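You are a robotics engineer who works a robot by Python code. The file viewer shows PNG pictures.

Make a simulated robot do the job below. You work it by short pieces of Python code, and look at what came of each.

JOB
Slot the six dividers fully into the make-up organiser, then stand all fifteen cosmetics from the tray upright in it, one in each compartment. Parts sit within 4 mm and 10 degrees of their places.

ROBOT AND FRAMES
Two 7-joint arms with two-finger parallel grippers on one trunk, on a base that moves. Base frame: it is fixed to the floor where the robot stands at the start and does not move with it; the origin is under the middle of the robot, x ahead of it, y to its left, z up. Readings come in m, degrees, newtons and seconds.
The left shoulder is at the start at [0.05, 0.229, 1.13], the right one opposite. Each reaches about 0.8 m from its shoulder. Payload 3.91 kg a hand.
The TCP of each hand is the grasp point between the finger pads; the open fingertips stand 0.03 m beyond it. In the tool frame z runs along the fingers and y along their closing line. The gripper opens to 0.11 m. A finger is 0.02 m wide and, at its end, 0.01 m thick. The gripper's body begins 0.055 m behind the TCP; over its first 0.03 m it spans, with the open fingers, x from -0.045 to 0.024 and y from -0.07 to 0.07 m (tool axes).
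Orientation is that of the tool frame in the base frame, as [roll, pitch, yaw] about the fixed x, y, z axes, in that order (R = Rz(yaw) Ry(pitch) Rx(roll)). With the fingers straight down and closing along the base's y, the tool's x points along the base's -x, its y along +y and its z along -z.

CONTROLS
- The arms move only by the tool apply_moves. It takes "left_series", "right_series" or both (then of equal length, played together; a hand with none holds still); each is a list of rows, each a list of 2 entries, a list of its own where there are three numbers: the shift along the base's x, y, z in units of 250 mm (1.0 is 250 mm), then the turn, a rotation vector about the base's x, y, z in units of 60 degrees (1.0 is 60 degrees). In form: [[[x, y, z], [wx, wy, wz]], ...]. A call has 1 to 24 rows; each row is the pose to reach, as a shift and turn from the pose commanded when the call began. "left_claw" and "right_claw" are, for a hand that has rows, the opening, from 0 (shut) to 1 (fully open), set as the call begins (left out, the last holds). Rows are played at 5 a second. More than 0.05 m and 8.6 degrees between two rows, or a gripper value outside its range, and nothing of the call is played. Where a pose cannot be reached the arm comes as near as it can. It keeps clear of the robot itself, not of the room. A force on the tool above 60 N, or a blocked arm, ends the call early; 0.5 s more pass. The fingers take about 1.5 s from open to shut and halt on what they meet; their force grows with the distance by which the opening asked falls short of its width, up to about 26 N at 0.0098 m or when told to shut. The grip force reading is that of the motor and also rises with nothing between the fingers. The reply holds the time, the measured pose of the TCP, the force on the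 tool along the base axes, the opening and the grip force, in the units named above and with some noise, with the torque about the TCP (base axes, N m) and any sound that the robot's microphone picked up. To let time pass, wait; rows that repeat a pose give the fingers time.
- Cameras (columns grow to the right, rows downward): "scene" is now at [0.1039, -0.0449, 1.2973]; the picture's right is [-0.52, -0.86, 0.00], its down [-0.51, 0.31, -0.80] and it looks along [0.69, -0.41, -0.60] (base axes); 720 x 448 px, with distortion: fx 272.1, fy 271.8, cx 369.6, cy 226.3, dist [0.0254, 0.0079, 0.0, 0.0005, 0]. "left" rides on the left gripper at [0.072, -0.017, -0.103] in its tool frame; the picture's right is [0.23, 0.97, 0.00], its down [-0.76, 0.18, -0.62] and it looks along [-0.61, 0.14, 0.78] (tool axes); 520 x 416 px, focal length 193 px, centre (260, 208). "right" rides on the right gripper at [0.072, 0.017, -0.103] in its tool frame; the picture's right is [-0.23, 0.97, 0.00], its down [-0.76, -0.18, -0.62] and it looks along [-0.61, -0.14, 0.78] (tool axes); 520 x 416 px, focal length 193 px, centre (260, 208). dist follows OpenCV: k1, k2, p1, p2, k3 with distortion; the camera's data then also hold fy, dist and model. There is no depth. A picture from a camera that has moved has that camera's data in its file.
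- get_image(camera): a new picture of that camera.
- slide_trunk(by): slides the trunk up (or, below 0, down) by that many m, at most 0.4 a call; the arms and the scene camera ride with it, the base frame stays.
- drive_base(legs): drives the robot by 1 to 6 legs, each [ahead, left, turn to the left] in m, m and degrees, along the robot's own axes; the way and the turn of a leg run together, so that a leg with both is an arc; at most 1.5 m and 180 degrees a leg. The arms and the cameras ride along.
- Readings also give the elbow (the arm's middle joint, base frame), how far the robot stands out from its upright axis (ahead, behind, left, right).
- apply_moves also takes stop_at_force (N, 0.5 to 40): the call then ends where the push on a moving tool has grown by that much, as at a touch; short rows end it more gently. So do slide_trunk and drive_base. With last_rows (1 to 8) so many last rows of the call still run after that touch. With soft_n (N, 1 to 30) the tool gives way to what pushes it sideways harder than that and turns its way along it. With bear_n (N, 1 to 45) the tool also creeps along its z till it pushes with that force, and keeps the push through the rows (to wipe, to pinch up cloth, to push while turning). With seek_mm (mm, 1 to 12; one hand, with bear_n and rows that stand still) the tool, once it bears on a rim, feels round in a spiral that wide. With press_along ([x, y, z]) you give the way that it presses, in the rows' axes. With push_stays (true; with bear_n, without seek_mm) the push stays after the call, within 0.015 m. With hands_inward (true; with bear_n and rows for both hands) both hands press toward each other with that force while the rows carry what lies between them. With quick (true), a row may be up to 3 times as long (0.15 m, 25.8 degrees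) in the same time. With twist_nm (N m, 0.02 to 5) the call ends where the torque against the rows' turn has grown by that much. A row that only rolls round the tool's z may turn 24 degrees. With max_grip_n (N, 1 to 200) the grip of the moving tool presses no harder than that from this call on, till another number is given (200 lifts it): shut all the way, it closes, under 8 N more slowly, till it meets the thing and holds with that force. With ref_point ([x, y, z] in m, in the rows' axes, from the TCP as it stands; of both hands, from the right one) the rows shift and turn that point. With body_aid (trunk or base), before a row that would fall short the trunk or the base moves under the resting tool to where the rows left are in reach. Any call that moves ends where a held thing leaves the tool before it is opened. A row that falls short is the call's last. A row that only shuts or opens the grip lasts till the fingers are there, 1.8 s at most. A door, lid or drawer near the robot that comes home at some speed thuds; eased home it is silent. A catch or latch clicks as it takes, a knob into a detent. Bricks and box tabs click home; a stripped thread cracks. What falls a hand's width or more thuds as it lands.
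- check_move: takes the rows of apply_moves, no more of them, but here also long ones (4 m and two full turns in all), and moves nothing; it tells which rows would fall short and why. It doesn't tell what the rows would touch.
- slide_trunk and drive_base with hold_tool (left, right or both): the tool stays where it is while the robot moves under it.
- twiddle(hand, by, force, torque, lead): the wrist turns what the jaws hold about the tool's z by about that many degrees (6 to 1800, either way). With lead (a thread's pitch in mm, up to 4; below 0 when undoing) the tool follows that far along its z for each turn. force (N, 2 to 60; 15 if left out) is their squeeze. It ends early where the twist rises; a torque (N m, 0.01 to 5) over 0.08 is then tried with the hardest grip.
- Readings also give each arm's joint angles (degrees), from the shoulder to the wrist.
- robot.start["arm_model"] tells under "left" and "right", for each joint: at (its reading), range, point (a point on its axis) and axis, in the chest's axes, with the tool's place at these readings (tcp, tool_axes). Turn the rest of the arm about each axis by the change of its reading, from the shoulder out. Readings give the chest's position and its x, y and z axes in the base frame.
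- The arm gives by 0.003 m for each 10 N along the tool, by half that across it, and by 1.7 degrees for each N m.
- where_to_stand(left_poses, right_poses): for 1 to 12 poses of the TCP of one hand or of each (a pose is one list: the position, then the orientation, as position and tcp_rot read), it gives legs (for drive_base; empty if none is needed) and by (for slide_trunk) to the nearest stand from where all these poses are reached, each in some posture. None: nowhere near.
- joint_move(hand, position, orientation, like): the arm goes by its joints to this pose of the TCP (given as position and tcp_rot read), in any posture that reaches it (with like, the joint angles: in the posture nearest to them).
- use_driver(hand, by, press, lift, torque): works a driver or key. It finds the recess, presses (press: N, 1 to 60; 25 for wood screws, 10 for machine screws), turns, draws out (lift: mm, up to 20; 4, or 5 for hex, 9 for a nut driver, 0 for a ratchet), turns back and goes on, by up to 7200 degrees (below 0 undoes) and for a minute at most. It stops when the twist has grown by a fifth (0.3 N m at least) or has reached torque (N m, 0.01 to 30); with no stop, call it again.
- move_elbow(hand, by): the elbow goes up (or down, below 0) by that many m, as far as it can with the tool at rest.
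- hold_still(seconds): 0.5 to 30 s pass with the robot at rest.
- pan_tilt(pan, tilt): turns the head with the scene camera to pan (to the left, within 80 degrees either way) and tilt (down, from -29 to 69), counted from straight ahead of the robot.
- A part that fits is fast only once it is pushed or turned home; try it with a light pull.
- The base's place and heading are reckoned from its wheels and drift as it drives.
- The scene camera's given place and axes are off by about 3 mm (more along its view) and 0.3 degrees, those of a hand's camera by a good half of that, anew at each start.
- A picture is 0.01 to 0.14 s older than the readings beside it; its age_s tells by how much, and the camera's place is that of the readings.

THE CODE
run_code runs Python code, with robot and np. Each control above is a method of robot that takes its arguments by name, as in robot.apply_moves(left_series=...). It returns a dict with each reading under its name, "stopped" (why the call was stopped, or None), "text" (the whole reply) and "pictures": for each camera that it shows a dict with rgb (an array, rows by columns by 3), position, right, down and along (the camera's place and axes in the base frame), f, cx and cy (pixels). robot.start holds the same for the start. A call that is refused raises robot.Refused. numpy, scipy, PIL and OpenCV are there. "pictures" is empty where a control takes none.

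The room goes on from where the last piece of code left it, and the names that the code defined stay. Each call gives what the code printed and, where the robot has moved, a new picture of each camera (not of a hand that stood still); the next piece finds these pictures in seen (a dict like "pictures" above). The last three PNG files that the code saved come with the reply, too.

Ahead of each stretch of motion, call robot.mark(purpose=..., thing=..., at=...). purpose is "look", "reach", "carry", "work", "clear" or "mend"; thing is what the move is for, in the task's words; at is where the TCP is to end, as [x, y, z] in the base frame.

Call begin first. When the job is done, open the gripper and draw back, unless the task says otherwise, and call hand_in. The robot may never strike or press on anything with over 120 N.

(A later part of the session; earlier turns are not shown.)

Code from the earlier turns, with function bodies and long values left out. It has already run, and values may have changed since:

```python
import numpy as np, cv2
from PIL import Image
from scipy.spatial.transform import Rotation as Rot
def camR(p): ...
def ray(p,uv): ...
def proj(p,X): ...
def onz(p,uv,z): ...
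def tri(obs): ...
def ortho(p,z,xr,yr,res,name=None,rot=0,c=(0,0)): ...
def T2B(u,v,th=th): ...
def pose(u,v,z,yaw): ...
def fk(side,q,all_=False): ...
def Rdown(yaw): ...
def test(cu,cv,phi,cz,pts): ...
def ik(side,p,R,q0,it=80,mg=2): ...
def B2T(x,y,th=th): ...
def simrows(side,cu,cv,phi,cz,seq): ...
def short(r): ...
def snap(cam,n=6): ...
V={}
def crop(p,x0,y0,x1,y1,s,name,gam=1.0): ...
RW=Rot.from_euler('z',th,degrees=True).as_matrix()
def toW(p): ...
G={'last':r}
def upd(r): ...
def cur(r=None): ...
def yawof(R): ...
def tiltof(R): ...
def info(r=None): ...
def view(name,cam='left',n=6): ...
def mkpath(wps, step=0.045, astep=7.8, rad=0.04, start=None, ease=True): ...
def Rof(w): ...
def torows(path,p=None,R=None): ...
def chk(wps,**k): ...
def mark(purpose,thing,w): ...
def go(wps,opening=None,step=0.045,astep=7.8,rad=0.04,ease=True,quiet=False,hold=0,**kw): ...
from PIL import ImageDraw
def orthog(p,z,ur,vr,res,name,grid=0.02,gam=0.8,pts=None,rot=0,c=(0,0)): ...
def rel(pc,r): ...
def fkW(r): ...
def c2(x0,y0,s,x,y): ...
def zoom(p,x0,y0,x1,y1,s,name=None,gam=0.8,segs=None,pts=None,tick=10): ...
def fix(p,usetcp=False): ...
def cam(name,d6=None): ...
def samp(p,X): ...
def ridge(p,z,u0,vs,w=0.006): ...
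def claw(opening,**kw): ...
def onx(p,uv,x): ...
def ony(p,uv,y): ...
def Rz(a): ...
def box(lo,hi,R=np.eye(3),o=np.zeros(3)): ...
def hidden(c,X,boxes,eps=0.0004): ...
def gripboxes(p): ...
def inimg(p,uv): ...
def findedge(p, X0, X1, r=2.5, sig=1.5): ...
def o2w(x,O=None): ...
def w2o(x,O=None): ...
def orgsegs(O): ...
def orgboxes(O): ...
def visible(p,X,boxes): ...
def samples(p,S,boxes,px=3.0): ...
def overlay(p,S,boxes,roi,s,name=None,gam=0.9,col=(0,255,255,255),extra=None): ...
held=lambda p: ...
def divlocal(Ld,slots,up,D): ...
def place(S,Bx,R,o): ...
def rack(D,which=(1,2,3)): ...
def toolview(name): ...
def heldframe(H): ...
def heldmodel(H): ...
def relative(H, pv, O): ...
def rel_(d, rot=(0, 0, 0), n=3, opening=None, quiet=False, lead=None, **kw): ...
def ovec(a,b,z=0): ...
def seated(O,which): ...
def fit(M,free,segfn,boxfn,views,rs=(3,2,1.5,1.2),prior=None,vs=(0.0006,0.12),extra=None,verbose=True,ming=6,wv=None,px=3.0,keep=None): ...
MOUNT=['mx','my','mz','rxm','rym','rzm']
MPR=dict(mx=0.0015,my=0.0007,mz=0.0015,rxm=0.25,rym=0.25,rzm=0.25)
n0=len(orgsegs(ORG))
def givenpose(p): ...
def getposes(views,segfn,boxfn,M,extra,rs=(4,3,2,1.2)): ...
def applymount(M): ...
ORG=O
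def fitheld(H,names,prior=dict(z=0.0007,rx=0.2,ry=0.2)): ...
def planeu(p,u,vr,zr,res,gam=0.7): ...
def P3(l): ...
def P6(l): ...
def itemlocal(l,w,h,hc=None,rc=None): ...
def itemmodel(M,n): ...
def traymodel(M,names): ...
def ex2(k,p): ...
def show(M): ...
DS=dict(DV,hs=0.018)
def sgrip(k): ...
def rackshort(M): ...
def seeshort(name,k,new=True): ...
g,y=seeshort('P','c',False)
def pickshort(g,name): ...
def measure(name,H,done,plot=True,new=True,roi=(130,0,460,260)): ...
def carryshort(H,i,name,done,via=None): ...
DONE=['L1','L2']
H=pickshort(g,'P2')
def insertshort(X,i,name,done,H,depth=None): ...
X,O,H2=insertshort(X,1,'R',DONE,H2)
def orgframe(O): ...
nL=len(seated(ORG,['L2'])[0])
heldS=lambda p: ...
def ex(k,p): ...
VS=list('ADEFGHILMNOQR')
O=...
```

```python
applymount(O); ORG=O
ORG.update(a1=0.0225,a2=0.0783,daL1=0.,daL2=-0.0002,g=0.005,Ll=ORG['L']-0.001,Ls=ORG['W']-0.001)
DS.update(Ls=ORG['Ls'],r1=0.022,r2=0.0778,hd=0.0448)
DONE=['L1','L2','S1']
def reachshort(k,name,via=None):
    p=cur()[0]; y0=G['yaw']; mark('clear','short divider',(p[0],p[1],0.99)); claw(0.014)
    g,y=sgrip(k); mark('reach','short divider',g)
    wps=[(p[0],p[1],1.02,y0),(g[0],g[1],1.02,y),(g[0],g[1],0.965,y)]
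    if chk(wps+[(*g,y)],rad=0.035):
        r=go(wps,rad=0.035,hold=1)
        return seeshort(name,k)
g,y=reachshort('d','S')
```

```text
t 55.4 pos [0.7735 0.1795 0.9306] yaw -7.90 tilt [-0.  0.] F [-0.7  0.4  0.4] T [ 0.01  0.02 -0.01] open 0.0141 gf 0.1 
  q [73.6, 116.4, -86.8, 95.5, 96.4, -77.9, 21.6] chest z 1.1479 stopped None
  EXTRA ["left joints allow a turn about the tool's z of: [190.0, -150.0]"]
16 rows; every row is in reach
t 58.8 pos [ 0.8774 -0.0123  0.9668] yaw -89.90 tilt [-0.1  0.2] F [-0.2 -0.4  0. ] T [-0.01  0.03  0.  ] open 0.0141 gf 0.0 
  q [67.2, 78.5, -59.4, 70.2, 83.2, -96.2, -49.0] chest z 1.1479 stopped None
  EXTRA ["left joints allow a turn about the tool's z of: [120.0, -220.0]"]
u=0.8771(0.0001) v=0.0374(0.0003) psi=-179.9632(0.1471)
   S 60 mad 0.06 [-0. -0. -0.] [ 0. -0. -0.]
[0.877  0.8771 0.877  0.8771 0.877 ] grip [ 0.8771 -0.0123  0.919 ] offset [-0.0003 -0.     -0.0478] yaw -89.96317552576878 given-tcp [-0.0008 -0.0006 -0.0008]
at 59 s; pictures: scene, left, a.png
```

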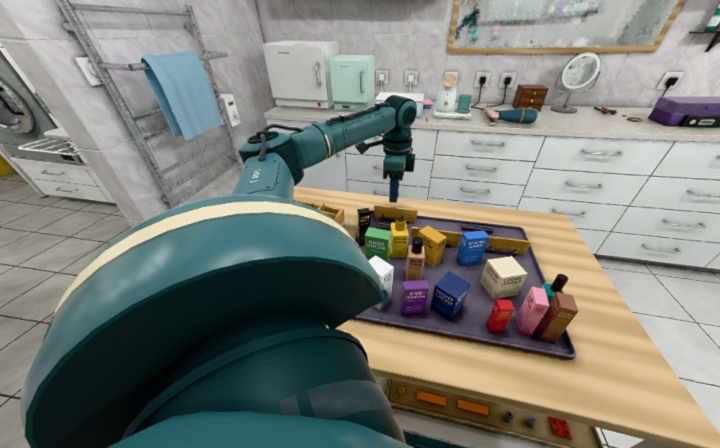

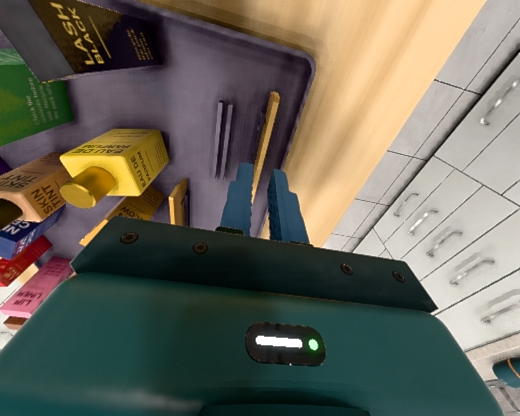

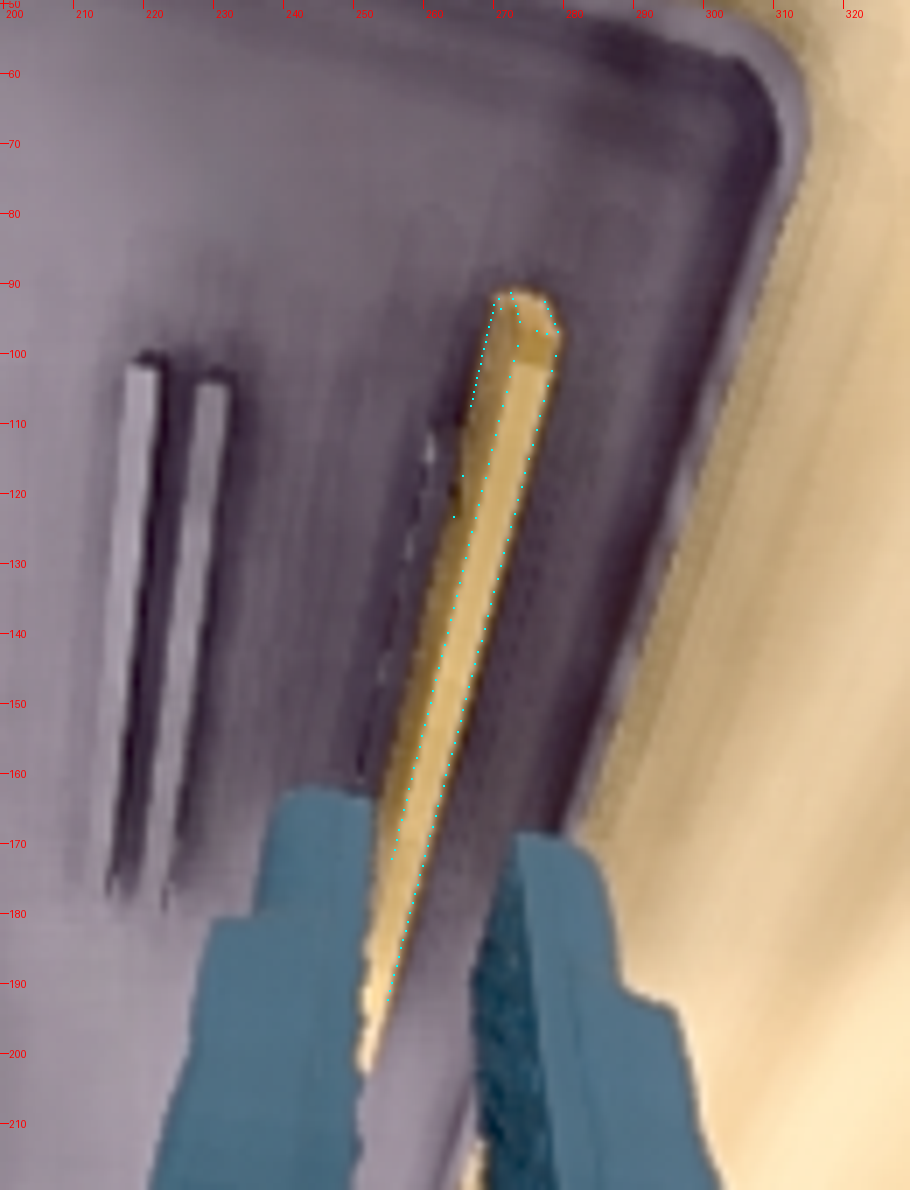

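```python
H=pickshort(g,'S2')
X,O,H2=carryshort(H,2,'T',DONE)
```

```text
t 60.5 pos [ 0.8755 -0.012   0.9194] yaw -89.80 tilt [-0.1  0.2] F [0.6 0.2 0.1] T [ 0.02 -0.02  0.01] open 0.0029 gf 26.2 
  q [64.5, 78.7, -65.3, 69.9, 85.8, -88.1, -48.8] chest z 1.1493 stopped None
  EXTRA ["left joints allow a turn about the tool's z of: [120.0, -220.0]"]
x=0.0496(0.0002) y=-0.0003(0.0002) z=0.0087(0.0009) rx=-0.1576(0.1495) ry=0.0039(0.1948) psi=0.2786(0.2559)
   T_S2 53 mad 0.07 [ 0.  0. -0.] [ 0. -0. -0.]
17 rows; every row is in reach
t 64.1 pos [0.7784 0.2129 0.981 ] yaw -8.60 tilt [-0.08  0.11] F [-0.3  0.3 -0.7] T [0.01 0.01 0.  ] open 0.0029 gf 25.7 
  q [76.3, 118.5, -80.3, 90.7, 96.5, -87.6, 14.9] chest z 1.147 stopped None
  EXTRA ["left joints allow a turn about the tool's z of: [180.0, -160.0]"]
u=0.7168(0.0009) v=0.1395(0.0009) psi=-8.0788(0.1442)
   T 1023 mad 0.13 [ 0.2  0.1 -0.3] [ 0.05  0.03 -0.  ]
x=0.0496(0.0002) y=-0.0004(0.0001) z=0.0088(0.0004) rx=-0.1563(0.1115) ry=0.0096(0.1479) psi=-0.0463(0.2412)
   T_T 60 mad 0.11 [-0.  0. -0.] [-0. -0.  0.]
[[  1.1  81.7  58.8]
 [113.7  80.8  58.6]
 [  1.1  81.7  31.8]
 [113.6  80.8  31.6]
 [  1.   81.7  14. ]
 [113.6  80.8  13.8]] 
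 tcp [0.7785 0.2131 0.9807] yaw -8.60 [-0.0304  0.1432]
at 64 s; pictures: scene, left, b.png, a.png
```

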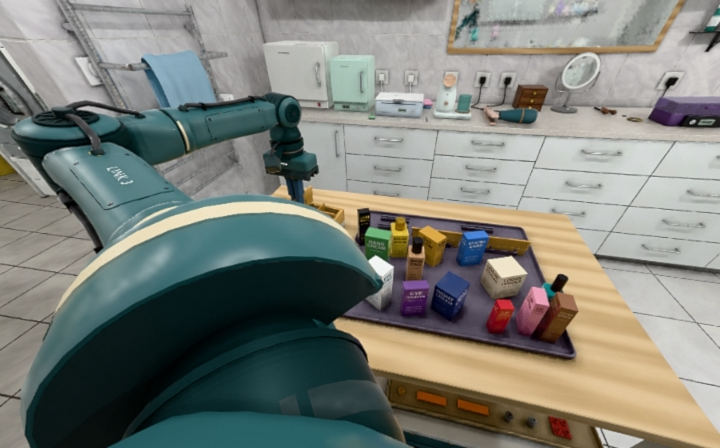

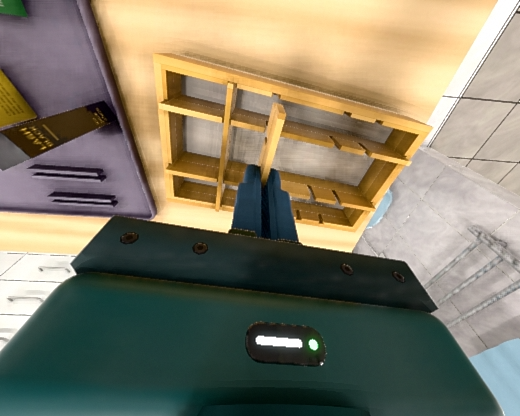

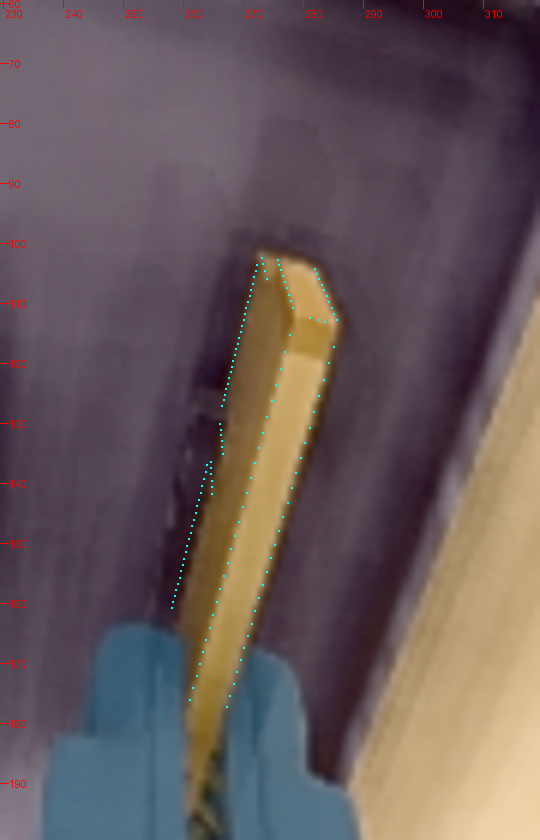

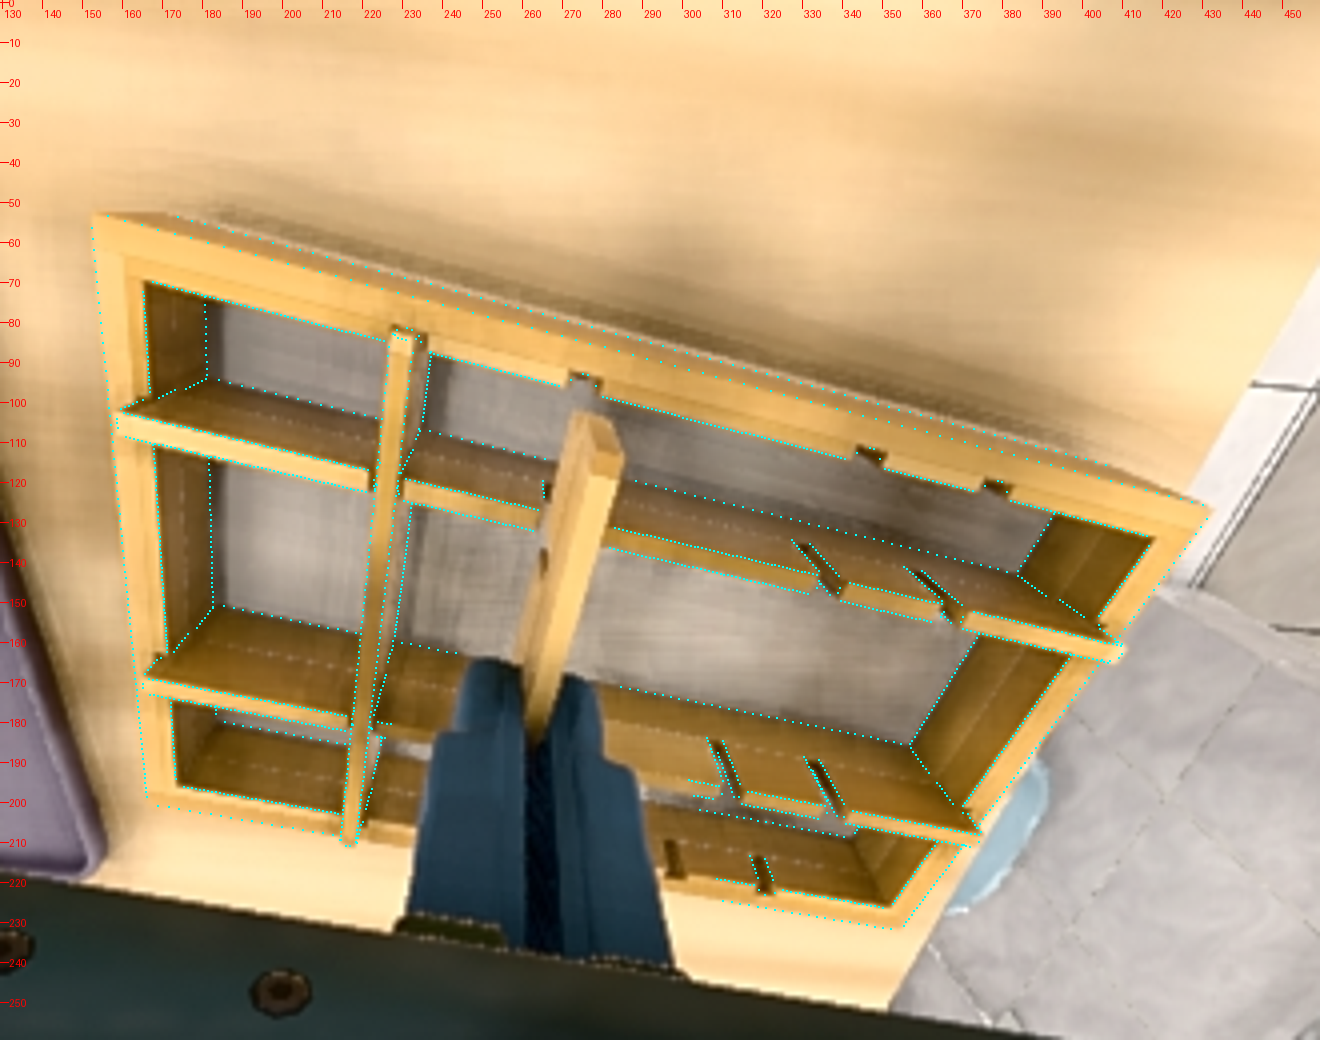

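```python
def insertshort(X,i,name,done,H,depth=None,ycorr=None):
    Rt=cur()[1]
    if ycorr is None: ycorr=-np.degrees((X[5,1]-X[4,1])/H['Ls'])
    if abs(ycorr)<0.2: ycorr=0
    f=H['x']/H['Ls']; da=0.0005-X[4,0]; db=ORG['b%d'%i]-((1-f)*X[4,1]+f*X[5,1]); dz=-(X[4:,2].mean()+ORG['h'])-0.0025 if depth is None else -depth
    print('corr',da,db,dz,ycorr); p=cur()[0]; mark('work','short divider',(p[0],p[1],p[2]+dz))
    n=max(3,int(np.ceil(-dz/0.0045)))
    r=rel_(ovec(da,db,dz),rot=(0,0,ycorr),n=n,lead=1,stop_at_force=3)
    return measure(name,H,done)
X,O,H2=insertshort(X,2,'U',DONE,H2)
```

```text
corr -0.0005188812989338541 0.00048744113110234244 -0.050902248301020254 0.4751564857490422
t 66.3 pos [0.7789 0.2138 0.9528] yaw -8.10 tilt [0.01 0.1 ] F [-0.3  0.1 -0.6] T [ 0.01  0.06 -0.01] open 0.0029 gf 26.4 
  q [76.0, 118.2, -85.1, 90.8, 96.5, -82.7, 15.2] chest z 1.1469 stopped stopped in row 8 (left hand): the force on the tool changed by as much as was asked; the commanded pose now lies on the row's line, as far along as the tool got
  EXTRA ["left joints allow a turn about the tool's z of: [180.0, -160.0]", "stopped in row 8 (left hand): the force on the tool changed by as much as was asked; the commanded pose now lies on the row's line, as far along as the tool got"]
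u=0.7183(0.0009) v=0.1398(0.0009) psi=-8.1059(0.1442)
   U 1086 mad 0.21 [-0.2  0.1 -0. ] [ 0.1  -0.19 -0.01]
x=0.0496(0.0002) y=-0.0005(0.0001) z=0.0088(0.0004) rx=-0.1532(0.1163) ry=0.0007(0.1479) psi=-0.0921(0.2472)
   T_U 58 mad 0.11 [-0.  0. -0.] [-0.  0.  0.]
[[  0.2  81.7  30.9]
 [112.8  81.9  31.1]
 [  0.2  81.8   3.9]
 [112.8  82.    4.1]
 [  0.3  81.9 -13.9]
 [112.8  82.  -13.7]] 
 tcp [0.7791 0.2141 0.953 ] yaw -8.11 [ 0.1184 -0.0861]
at 66 s; pictures: scene, left, a.png
```

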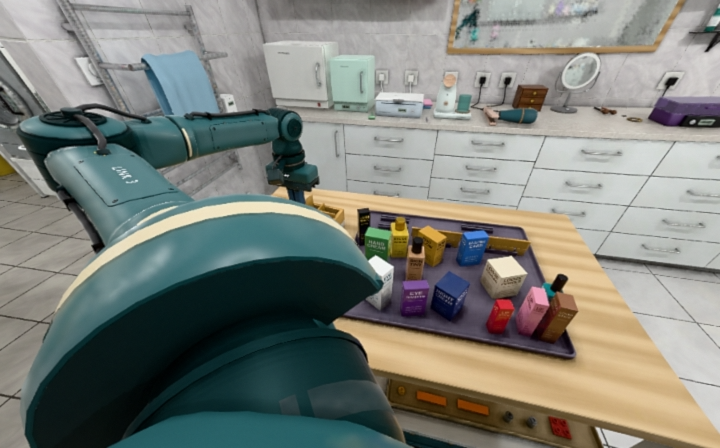

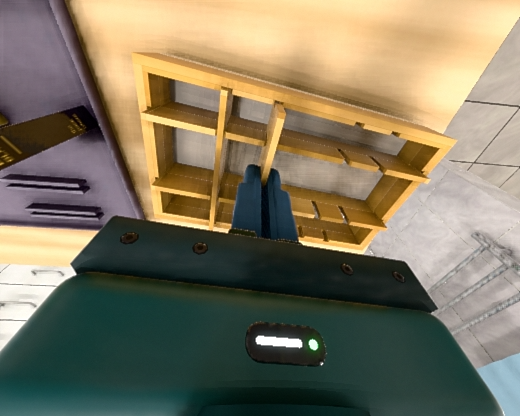

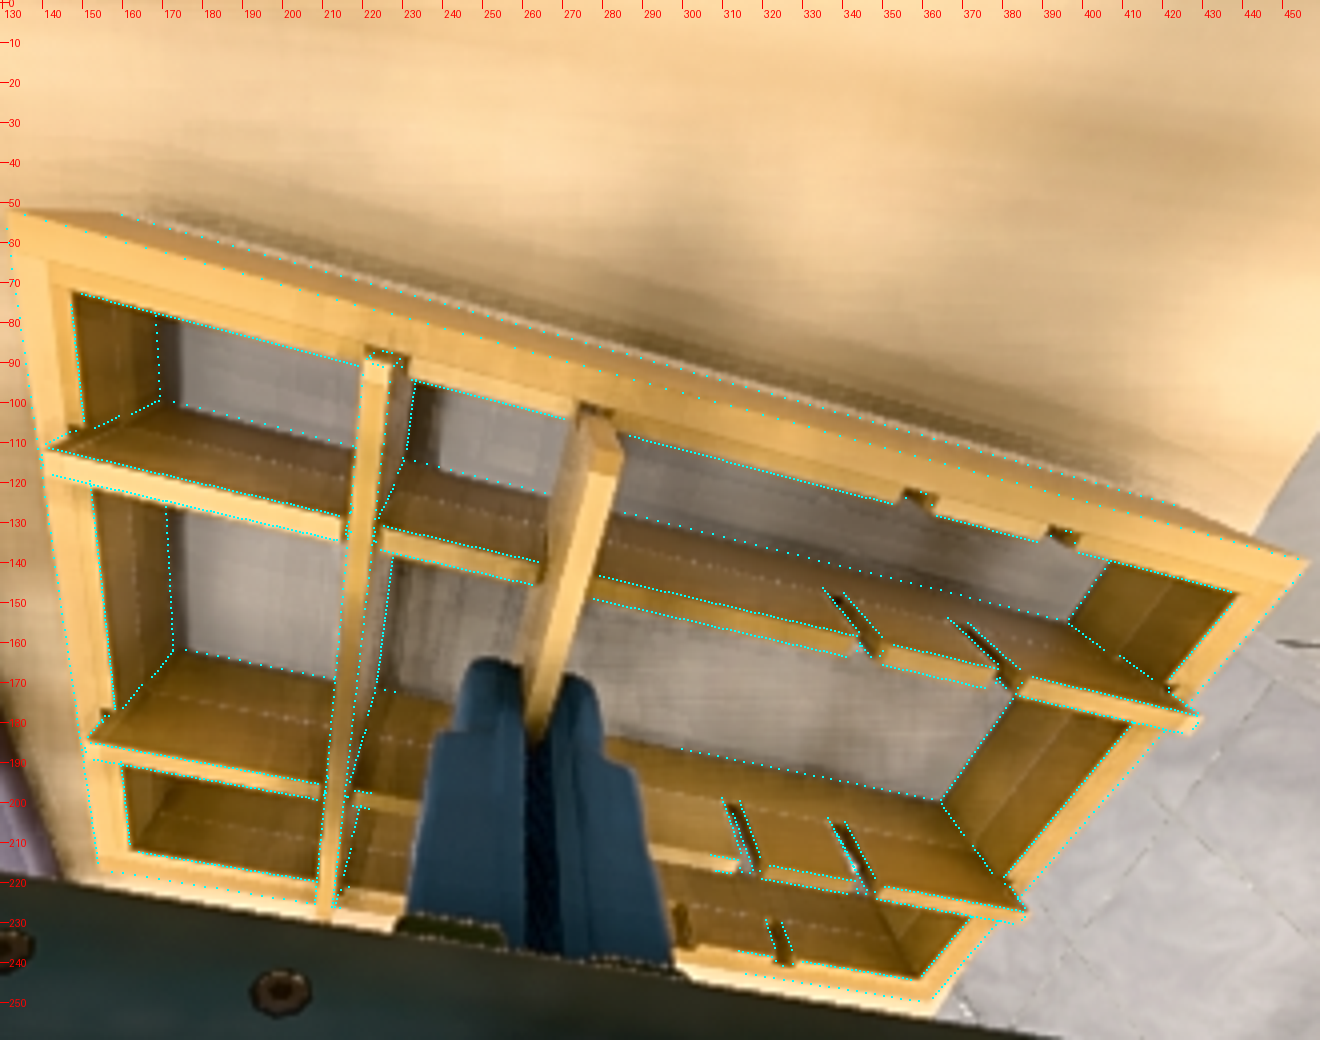

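```python
def exh(H):
    def f(k,p):
        S,B=heldmodel(H); return [(p['tcp']+p['R']@c,hs+0.0015,p['R']@Rb) for c,hs,Rb in B]
    return f
ORG.update(hs=0.0223)
sf=lambda O:seated(O,DONE)[0]; bf=lambda O:seated(O,DONE)[1]
for nm in ('T','U'):
    O,PV=fit(ORG,'u v psi daL1 daL2 dbL1 dbL2 dzL1 dzL2 ryL1 ryL2 dbS1 daS1 dzS1'.split(),sf,bf,[nm],extra=exh(H2),rs=(3,2.5,2,1.5,1.2,1.2),prior=dict(u=0.002,v=0.002,psi=0.5),vs=(0.001,0.1))
    X,t,Rt=relative(H2,PV[nm],O); print((X*1000).round(1))
zoom(cam('U'),245,90,305,190,13,'a.png',1.0)
zoom(cam('R'),245,90,305,190,13,'b.png',1.0)
overlay(PV['U'],sf(O),bf(O)+exh(H2)(0,PV['U']),(200,80,350,240),8,'c.png')
```

```text
u=0.7168(0.0009) v=0.1396(0.0009) psi=-8.0898(0.0997) daL1=-0.0002(0.0001) daL2=-0.0011(0.0002) dbL1=-0.0004(0.0002) dbL2=-0.0002(0.0002) dzL1=0.0007(0.0003) dzL2=0.0011(0.0004) ryL1=-0.1372(0.1188) ryL2=-0.1601(0.1877) dbS1=-0.0004(0.0002) daS1=-0.0004(0.0004) dzS1=-0.0031(0.0013)
   T 991 mad 0.11 [ 0.2  0.1 -0.4] [0.08 0.04 0.  ]
[[  1.1  81.6  58.7]
 [113.7  80.7  58.5]
 [  1.   81.6  31.7]
 [113.6  80.7  31.5]
 [  1.   81.6  13.9]
 [113.6  80.8  13.7]]
u=0.7178(0.0009) v=0.1397(0.0009) psi=-8.0716(0.0994) daL1=0.0005(0.0001) daL2=-0.0003(0.0002) dbL1=0.0002(0.0002) dbL2=0.0003(0.0002) dzL1=0.0002(0.0003) dzL2=0.0003(0.0003) ryL1=-0.2462(0.1082) ryL2=-0.2022(0.1818) dbS1=-0.0003(0.0002) daS1=-0.0000(0.0004) dzS1=-0.0024(0.0019)
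   U 1060 mad 0.12 [-0.   0.1  0.4] [ 0.1   0.01 -0.  ]
[[  0.4  81.8  31.2]
 [113.   81.9  31. ]
 [  0.4  81.8   4.2]
 [112.9  82.    4. ]
 [  0.3  81.9 -13.6]
 [112.9  82.  -13.8]]
at 66 s; pictures: a.png, b.png, c.png
```

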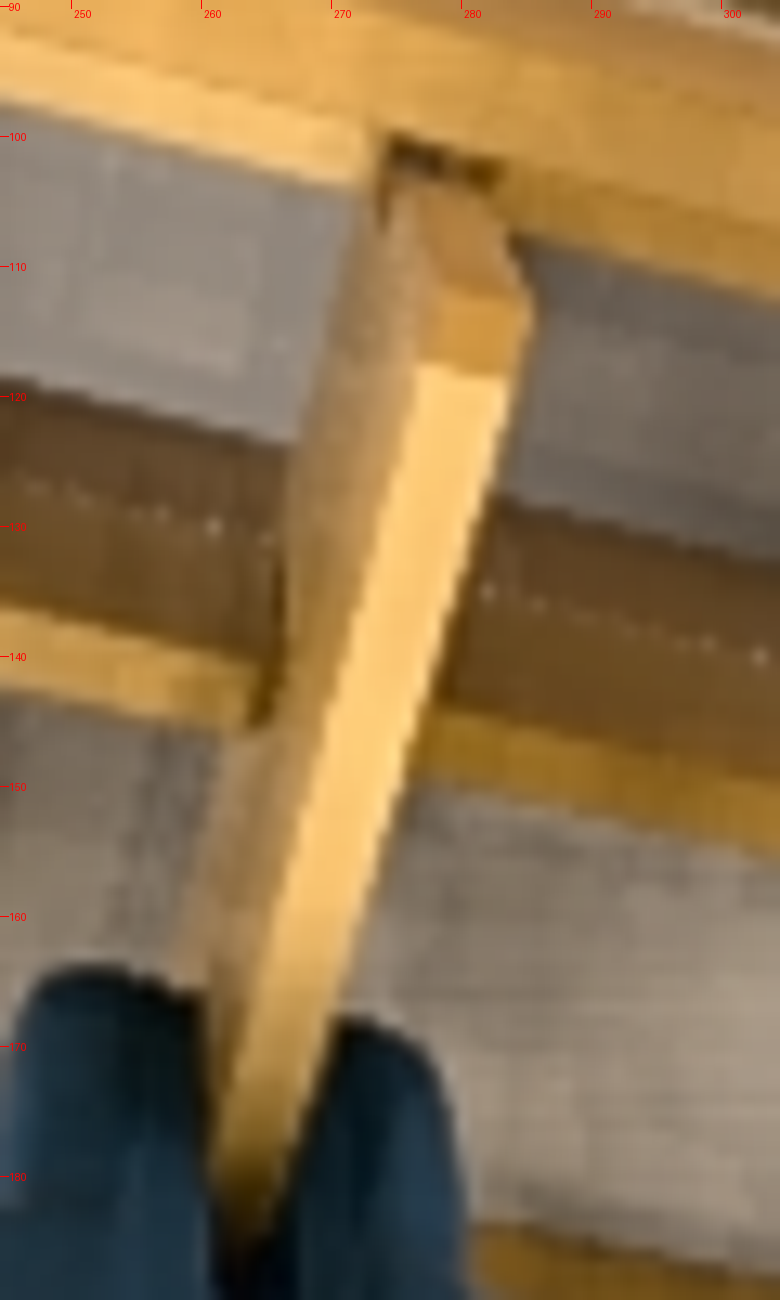

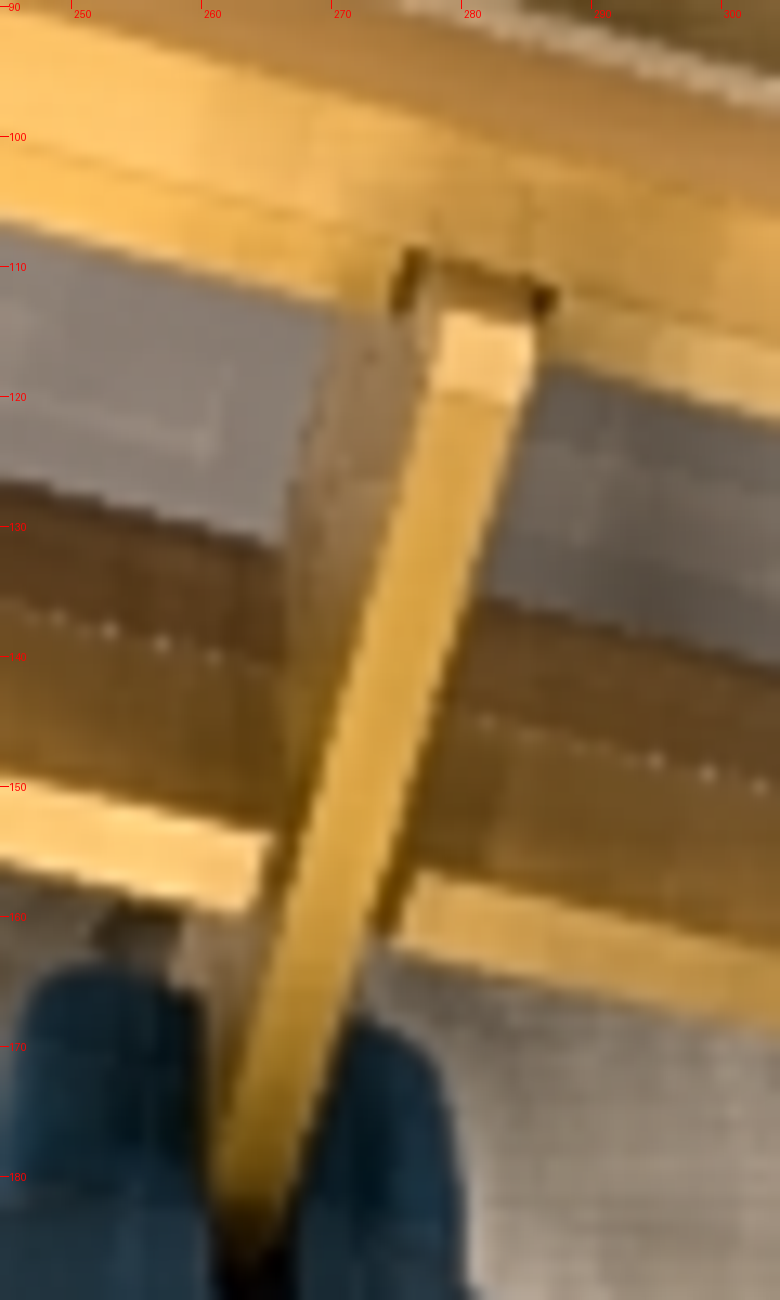

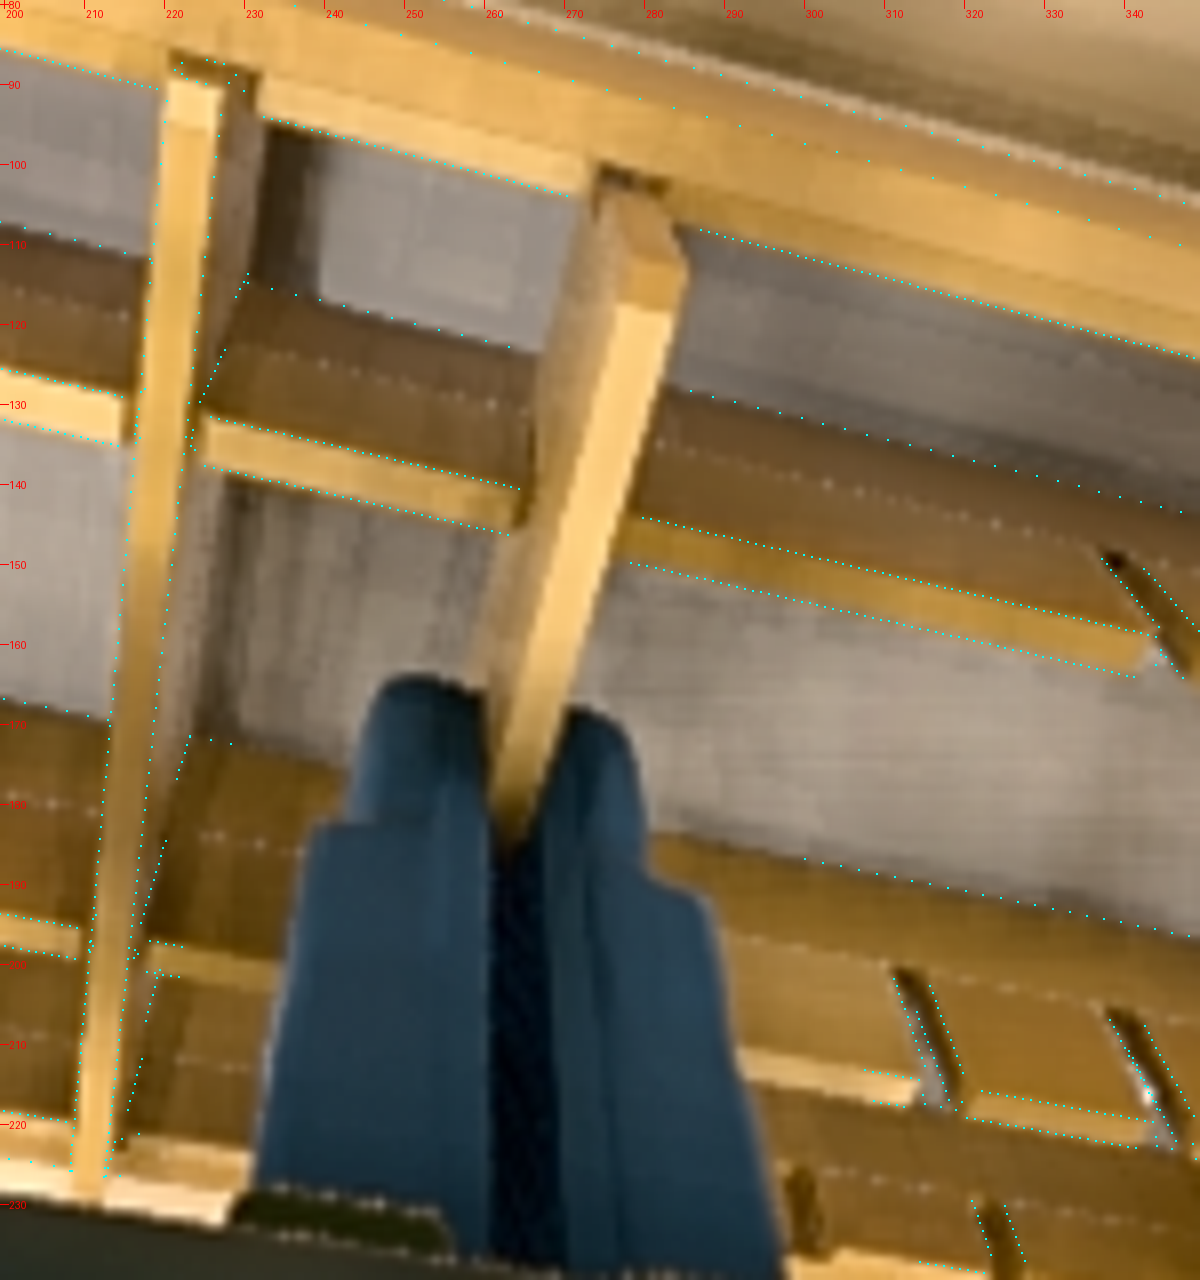

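```python
def relpath(ds,opening=None,quiet=False,**kw):
    rows=[[[float(x) for x in RW@np.array(d[:3])/0.25],[float(x) for x in RW@np.array(d[3:6] if len(d)>3 else [0,0,0])/60]] for d in ds]
    a=dict(left_series=rows); a.update(kw)
    if opening is not None: a['left_claw']=float(np.clip(opening/0.11,0,1))
    r=upd(robot.apply_moves(**a)); y=yawof(cur()[1]); G['yaw']=y+360*round((G['yaw']-y)/360)
    if not quiet: info()
    return r
mark('mend','short divider',(0.7796,0.2138,0.932))
r=relpath([ovec(0.0004,0,0.001),ovec(0.0008,0,0.0008)]+[ovec(0.0008,0,-z) for z in (0.001,0.003,0.006,0.01,0.0145,0.019,0.0235)],stop_at_force=3)
X,O,H2=measure('U2',H2,DONE)
```

```text
t 67.8 pos [0.7789 0.2139 0.9524] yaw -8.10 tilt [-0.  0.] F [-0.6  1.2  0.1] T [ 0.01  0.02 -0.04] open 0.0029 gf 25.8 
  q [75.9, 118.3, -85.1, 90.9, 96.6, -82.5, 15.2] chest z 1.1469 stopped stopped in row 5 (left hand): the force on the tool changed by as much as was asked; the commanded pose now lies on the row's line, as far along as the tool got
  EXTRA ["left joints allow a turn about the tool's z of: [180.0, -160.0]", "stopped in row 5 (left hand): the force on the tool changed by as much as was asked; the commanded pose now lies on the row's line, as far along as the tool got"]
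u=0.7182(0.0009) v=0.1397(0.0009) psi=-8.1192(0.1442)
   U2 1064 mad 0.22 [-0.1  0.1  0. ] [ 0.1  -0.13 -0.01]
x=0.0496(0.0002) y=-0.0005(0.0001) z=0.0089(0.0004) rx=-0.1536(0.1173) ry=0.0033(0.1478) psi=-0.1493(0.2506)
   T_U2 59 mad 0.13 [-0. -0. -0.] [-0. -0.  0.]
[[  0.1  81.9  30.4]
 [112.7  82.2  30.7]
 [  0.2  81.9   3.4]
 [112.7  82.3   3.7]
 [  0.2  82.  -14.4]
 [112.8  82.3 -14.1]] 
 tcp [0.779  0.2142 0.9526] yaw -8.11 [ 0.0976 -0.1349]
at 68 s; pictures: scene, a.png
```

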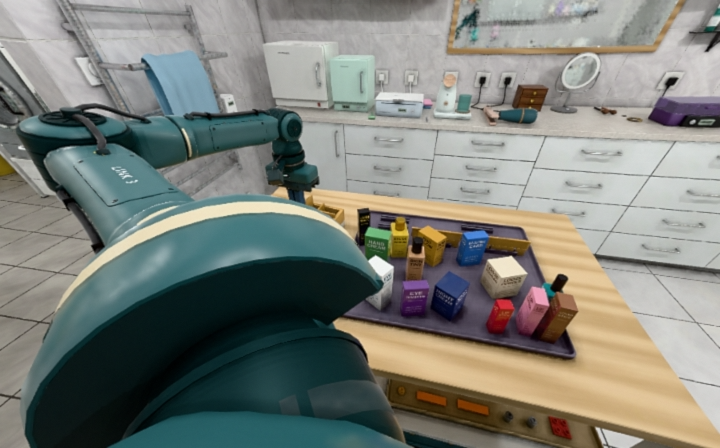

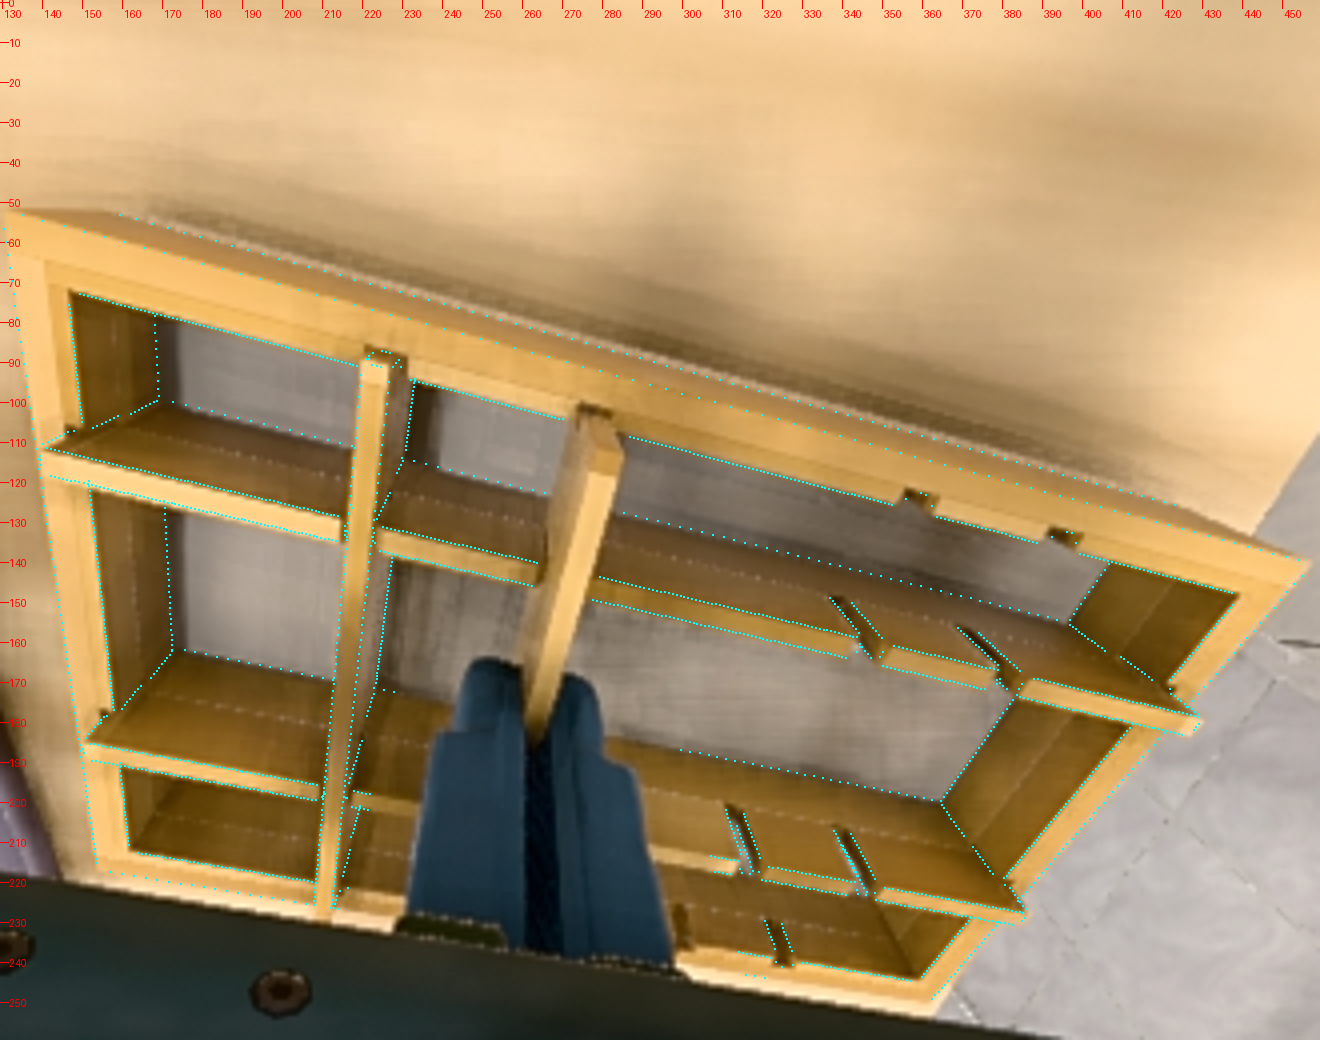

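```python
def planeu(p,u,vr,zr,res,gam=0.7,tk=0.005):
    vs=np.arange(vr[1],vr[0],-res); zs=np.arange(zr[1],zr[0],-res); Z,Vv=np.meshgrid(zs,vs,indexing='ij')
    uv=proj(p,np.c_[np.full(Z.size,u),Vv.ravel(),Z.ravel()]).reshape(*Z.shape,2).astype(np.float32)
    im=cv2.remap(p['rgb'],uv[...,0],uv[...,1],cv2.INTER_CUBIC); I=Image.fromarray((255*(im/255.)**gam).astype(np.uint8)); D=ImageDraw.Draw(I)
    for v in np.arange(np.ceil(vr[0]/tk)*tk,vr[1],tk): x=(vr[1]-v)/res; D.line([(x,0),(x,10)],fill=(255,0,0)); D.text((x+2,0),'%.0f'%(v*1e3),fill=(255,0,0))
    for z in np.arange(np.ceil(zr[0]/tk)*tk,zr[1],tk): y=(zr[1]-z)/res; D.line([(0,y),(10,y)],fill=(255,0,0)); D.text((12,y-5),'%.0f'%(z*1e3),fill=(255,0,0))
    return np.array(I)
out=[]
for k,v0,ps in (('C',-0.3355,0),('P',-0.0735,180)):
    M=dict(DS,u=0.797,v=v0,psi=ps,zt=0.9107,hs=0.0223)
    rg=ridge(cam(k),0.9107,0.797,v0+(1 if ps==0 else -1)*np.array([0.008,0.018,0.028,0.038])); M['u']=np.median(rg[:,1])
    M,PV=fit(M,['u','v','psi','hd','he','r1'],lambda M:rackshort(M)[0],lambda M:rackshort(M)[1],[k],rs=(2,2,1.5,1.2),vs=(1e-6,1e-4))
    out.append(planeu(PV[k],M['u']+0.002,(M['v']-0.008,M['v']+0.062) if ps==0 else (M['v']-0.062,M['v']+0.008),(0.862,0.917),0.0001,0.55))
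Image.fromarray(np.concatenate([o[:550,:700] for o in out],1)).save('a.png')
```

```text
u=0.7969(0.0001) v=-0.3356(0.0001) psi=-0.0516(0.0849) hd=0.0443(0.0007) he=0.0270(0.0100) r1=0.0228(0.0003)
   C 114 mad 0.05 [-0.  0. -0.] [-0. -0.  0.]
u=0.7952(0.0001) v=-0.0729(0.0002) psi=179.9340(0.1148) hd=0.0436(0.0010) he=0.0270(0.0100) r1=0.0220(0.0004)
   P 101 mad 0.05 [-0. -0. -0.] [ 0. -0.  0.]
at 68 s; pictures: a.png
```

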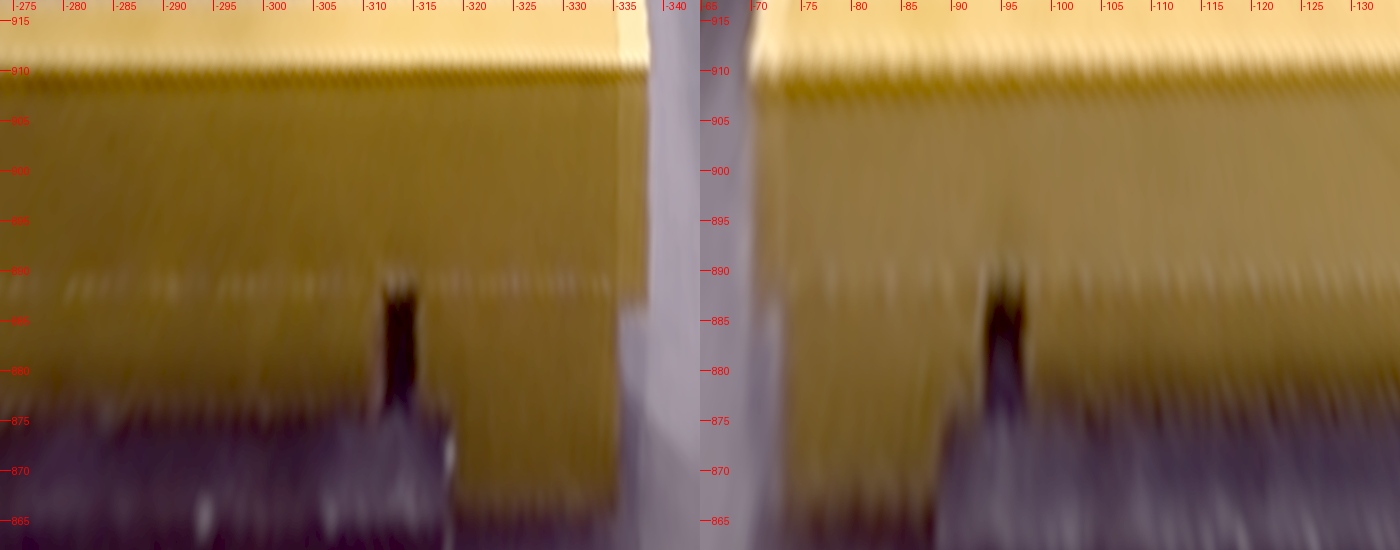

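```python
ORG.update(he=0.0245,hs=0.0223,hd=0.0446); DS.update(he=0.0245,hs=0.0223,hd=0.0446); H2.update(he=0.0245,hs=0.0223,hd=0.0446)
for nm in ('Q','R','T','U','U2'):
    dn=DONE if nm[0] in 'TU' else DONE[:2]
    O,PV=fit(ORG,'u v psi daL1 daL2 dbL1 dbL2 psiL1 psiL2 ryL1 ryL2'.split()+(['dbS1','daS1'] if len(dn)>2 else []),lambda O:seated(O,dn)[0],lambda O:seated(O,dn)[1],[nm],extra=exh(H2),rs=(3,2.5,2,1.5,1.2,1.2),prior=dict(u=0.002,v=0.002,psi=0.5),vs=(0.001,0.1),verbose=False)
    s=''
    for w in ('L1','L2'):
        a=O['a'+w[1]]+O['da'+w]; f=lambda b,z:(a-np.radians(O['psi'+w])*b-np.radians(O['ry'+w])*z)*1e3
        s+='%s a@b1 %.2f a@b2 %.2f (mid height %.2f) a@end %.2f db %.2f | '%(w,f(0.048,0),f(0.082,0),f(0.082,0.022),f(0.21,0),O['db'+w]*1e3)
    print(nm,s,O['dbS1'],O['daS1'],O['u'],O['v'],O['psi'])
zoom(cam('U2'),245,90,305,190,13,'a.png',1.0)
d=np.abs(V['U']['rgb'].astype(int)-V['U2']['rgb'].astype(int)).sum(2); Image.fromarray(np.clip(d*3,0,255).astype(np.uint8)[40:260,120:470]).resize((1400,880),Image.BICUBIC).save('b.png')
```

```text
Q L1 a@b1 22.51 a@b2 22.56 (mid height 22.60) a@end 22.77 db 0.14 | L2 a@b1 77.95 a@b2 77.93 (mid height 77.95) a@end 77.83 db 0.29 |  0.0 0.0 0.7171245267474521 0.14077039557389132 -8.141256530655985
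R L1 a@b1 22.48 a@b2 22.53 (mid height 22.58) a@end 22.74 db -0.30 | L2 a@b1 77.53 a@b2 77.59 (mid height 77.61) a@end 77.82 db 0.11 |  0.0 0.0 0.7182278675392693 0.13935509629268933 -8.184454147009603
T L1 a@b1 22.52 a@b2 22.55 (mid height 22.58) a@end 22.66 db -0.33 | L2 a@b1 77.73 a@b2 77.71 (mid height 77.71) a@end 77.64 db 0.22 |  -8.88798872859059e-05 -0.0007249880046393231 0.7167928007660753 0.13973622215442455 -8.101641131493082
U L1 a@b1 23.19 a@b2 23.18 (mid height 23.28) a@end 23.16 db 0.12 | L2 a@b1 78.11 a@b2 78.09 (mid height 78.15) a@end 78.02 db 0.36 |  -5.374100408452828e-05 -0.0013803574948957555 0.7177807112233047 0.1397913208402252 -8.094202893246457
U2 L1 a@b1 23.20 a@b2 23.20 (mid height 23.28) a@end 23.18 db 0.24 | L2 a@b1 78.12 a@b2 78.10 (mid height 78.15) a@end 77.99 db 0.27 |  -5.1964400211121234e-05 -0.00033731338466018527 0.7177284987717676 0.13970893160446357 -8.103118714896143
at 68 s; pictures: a.png, b.png
```

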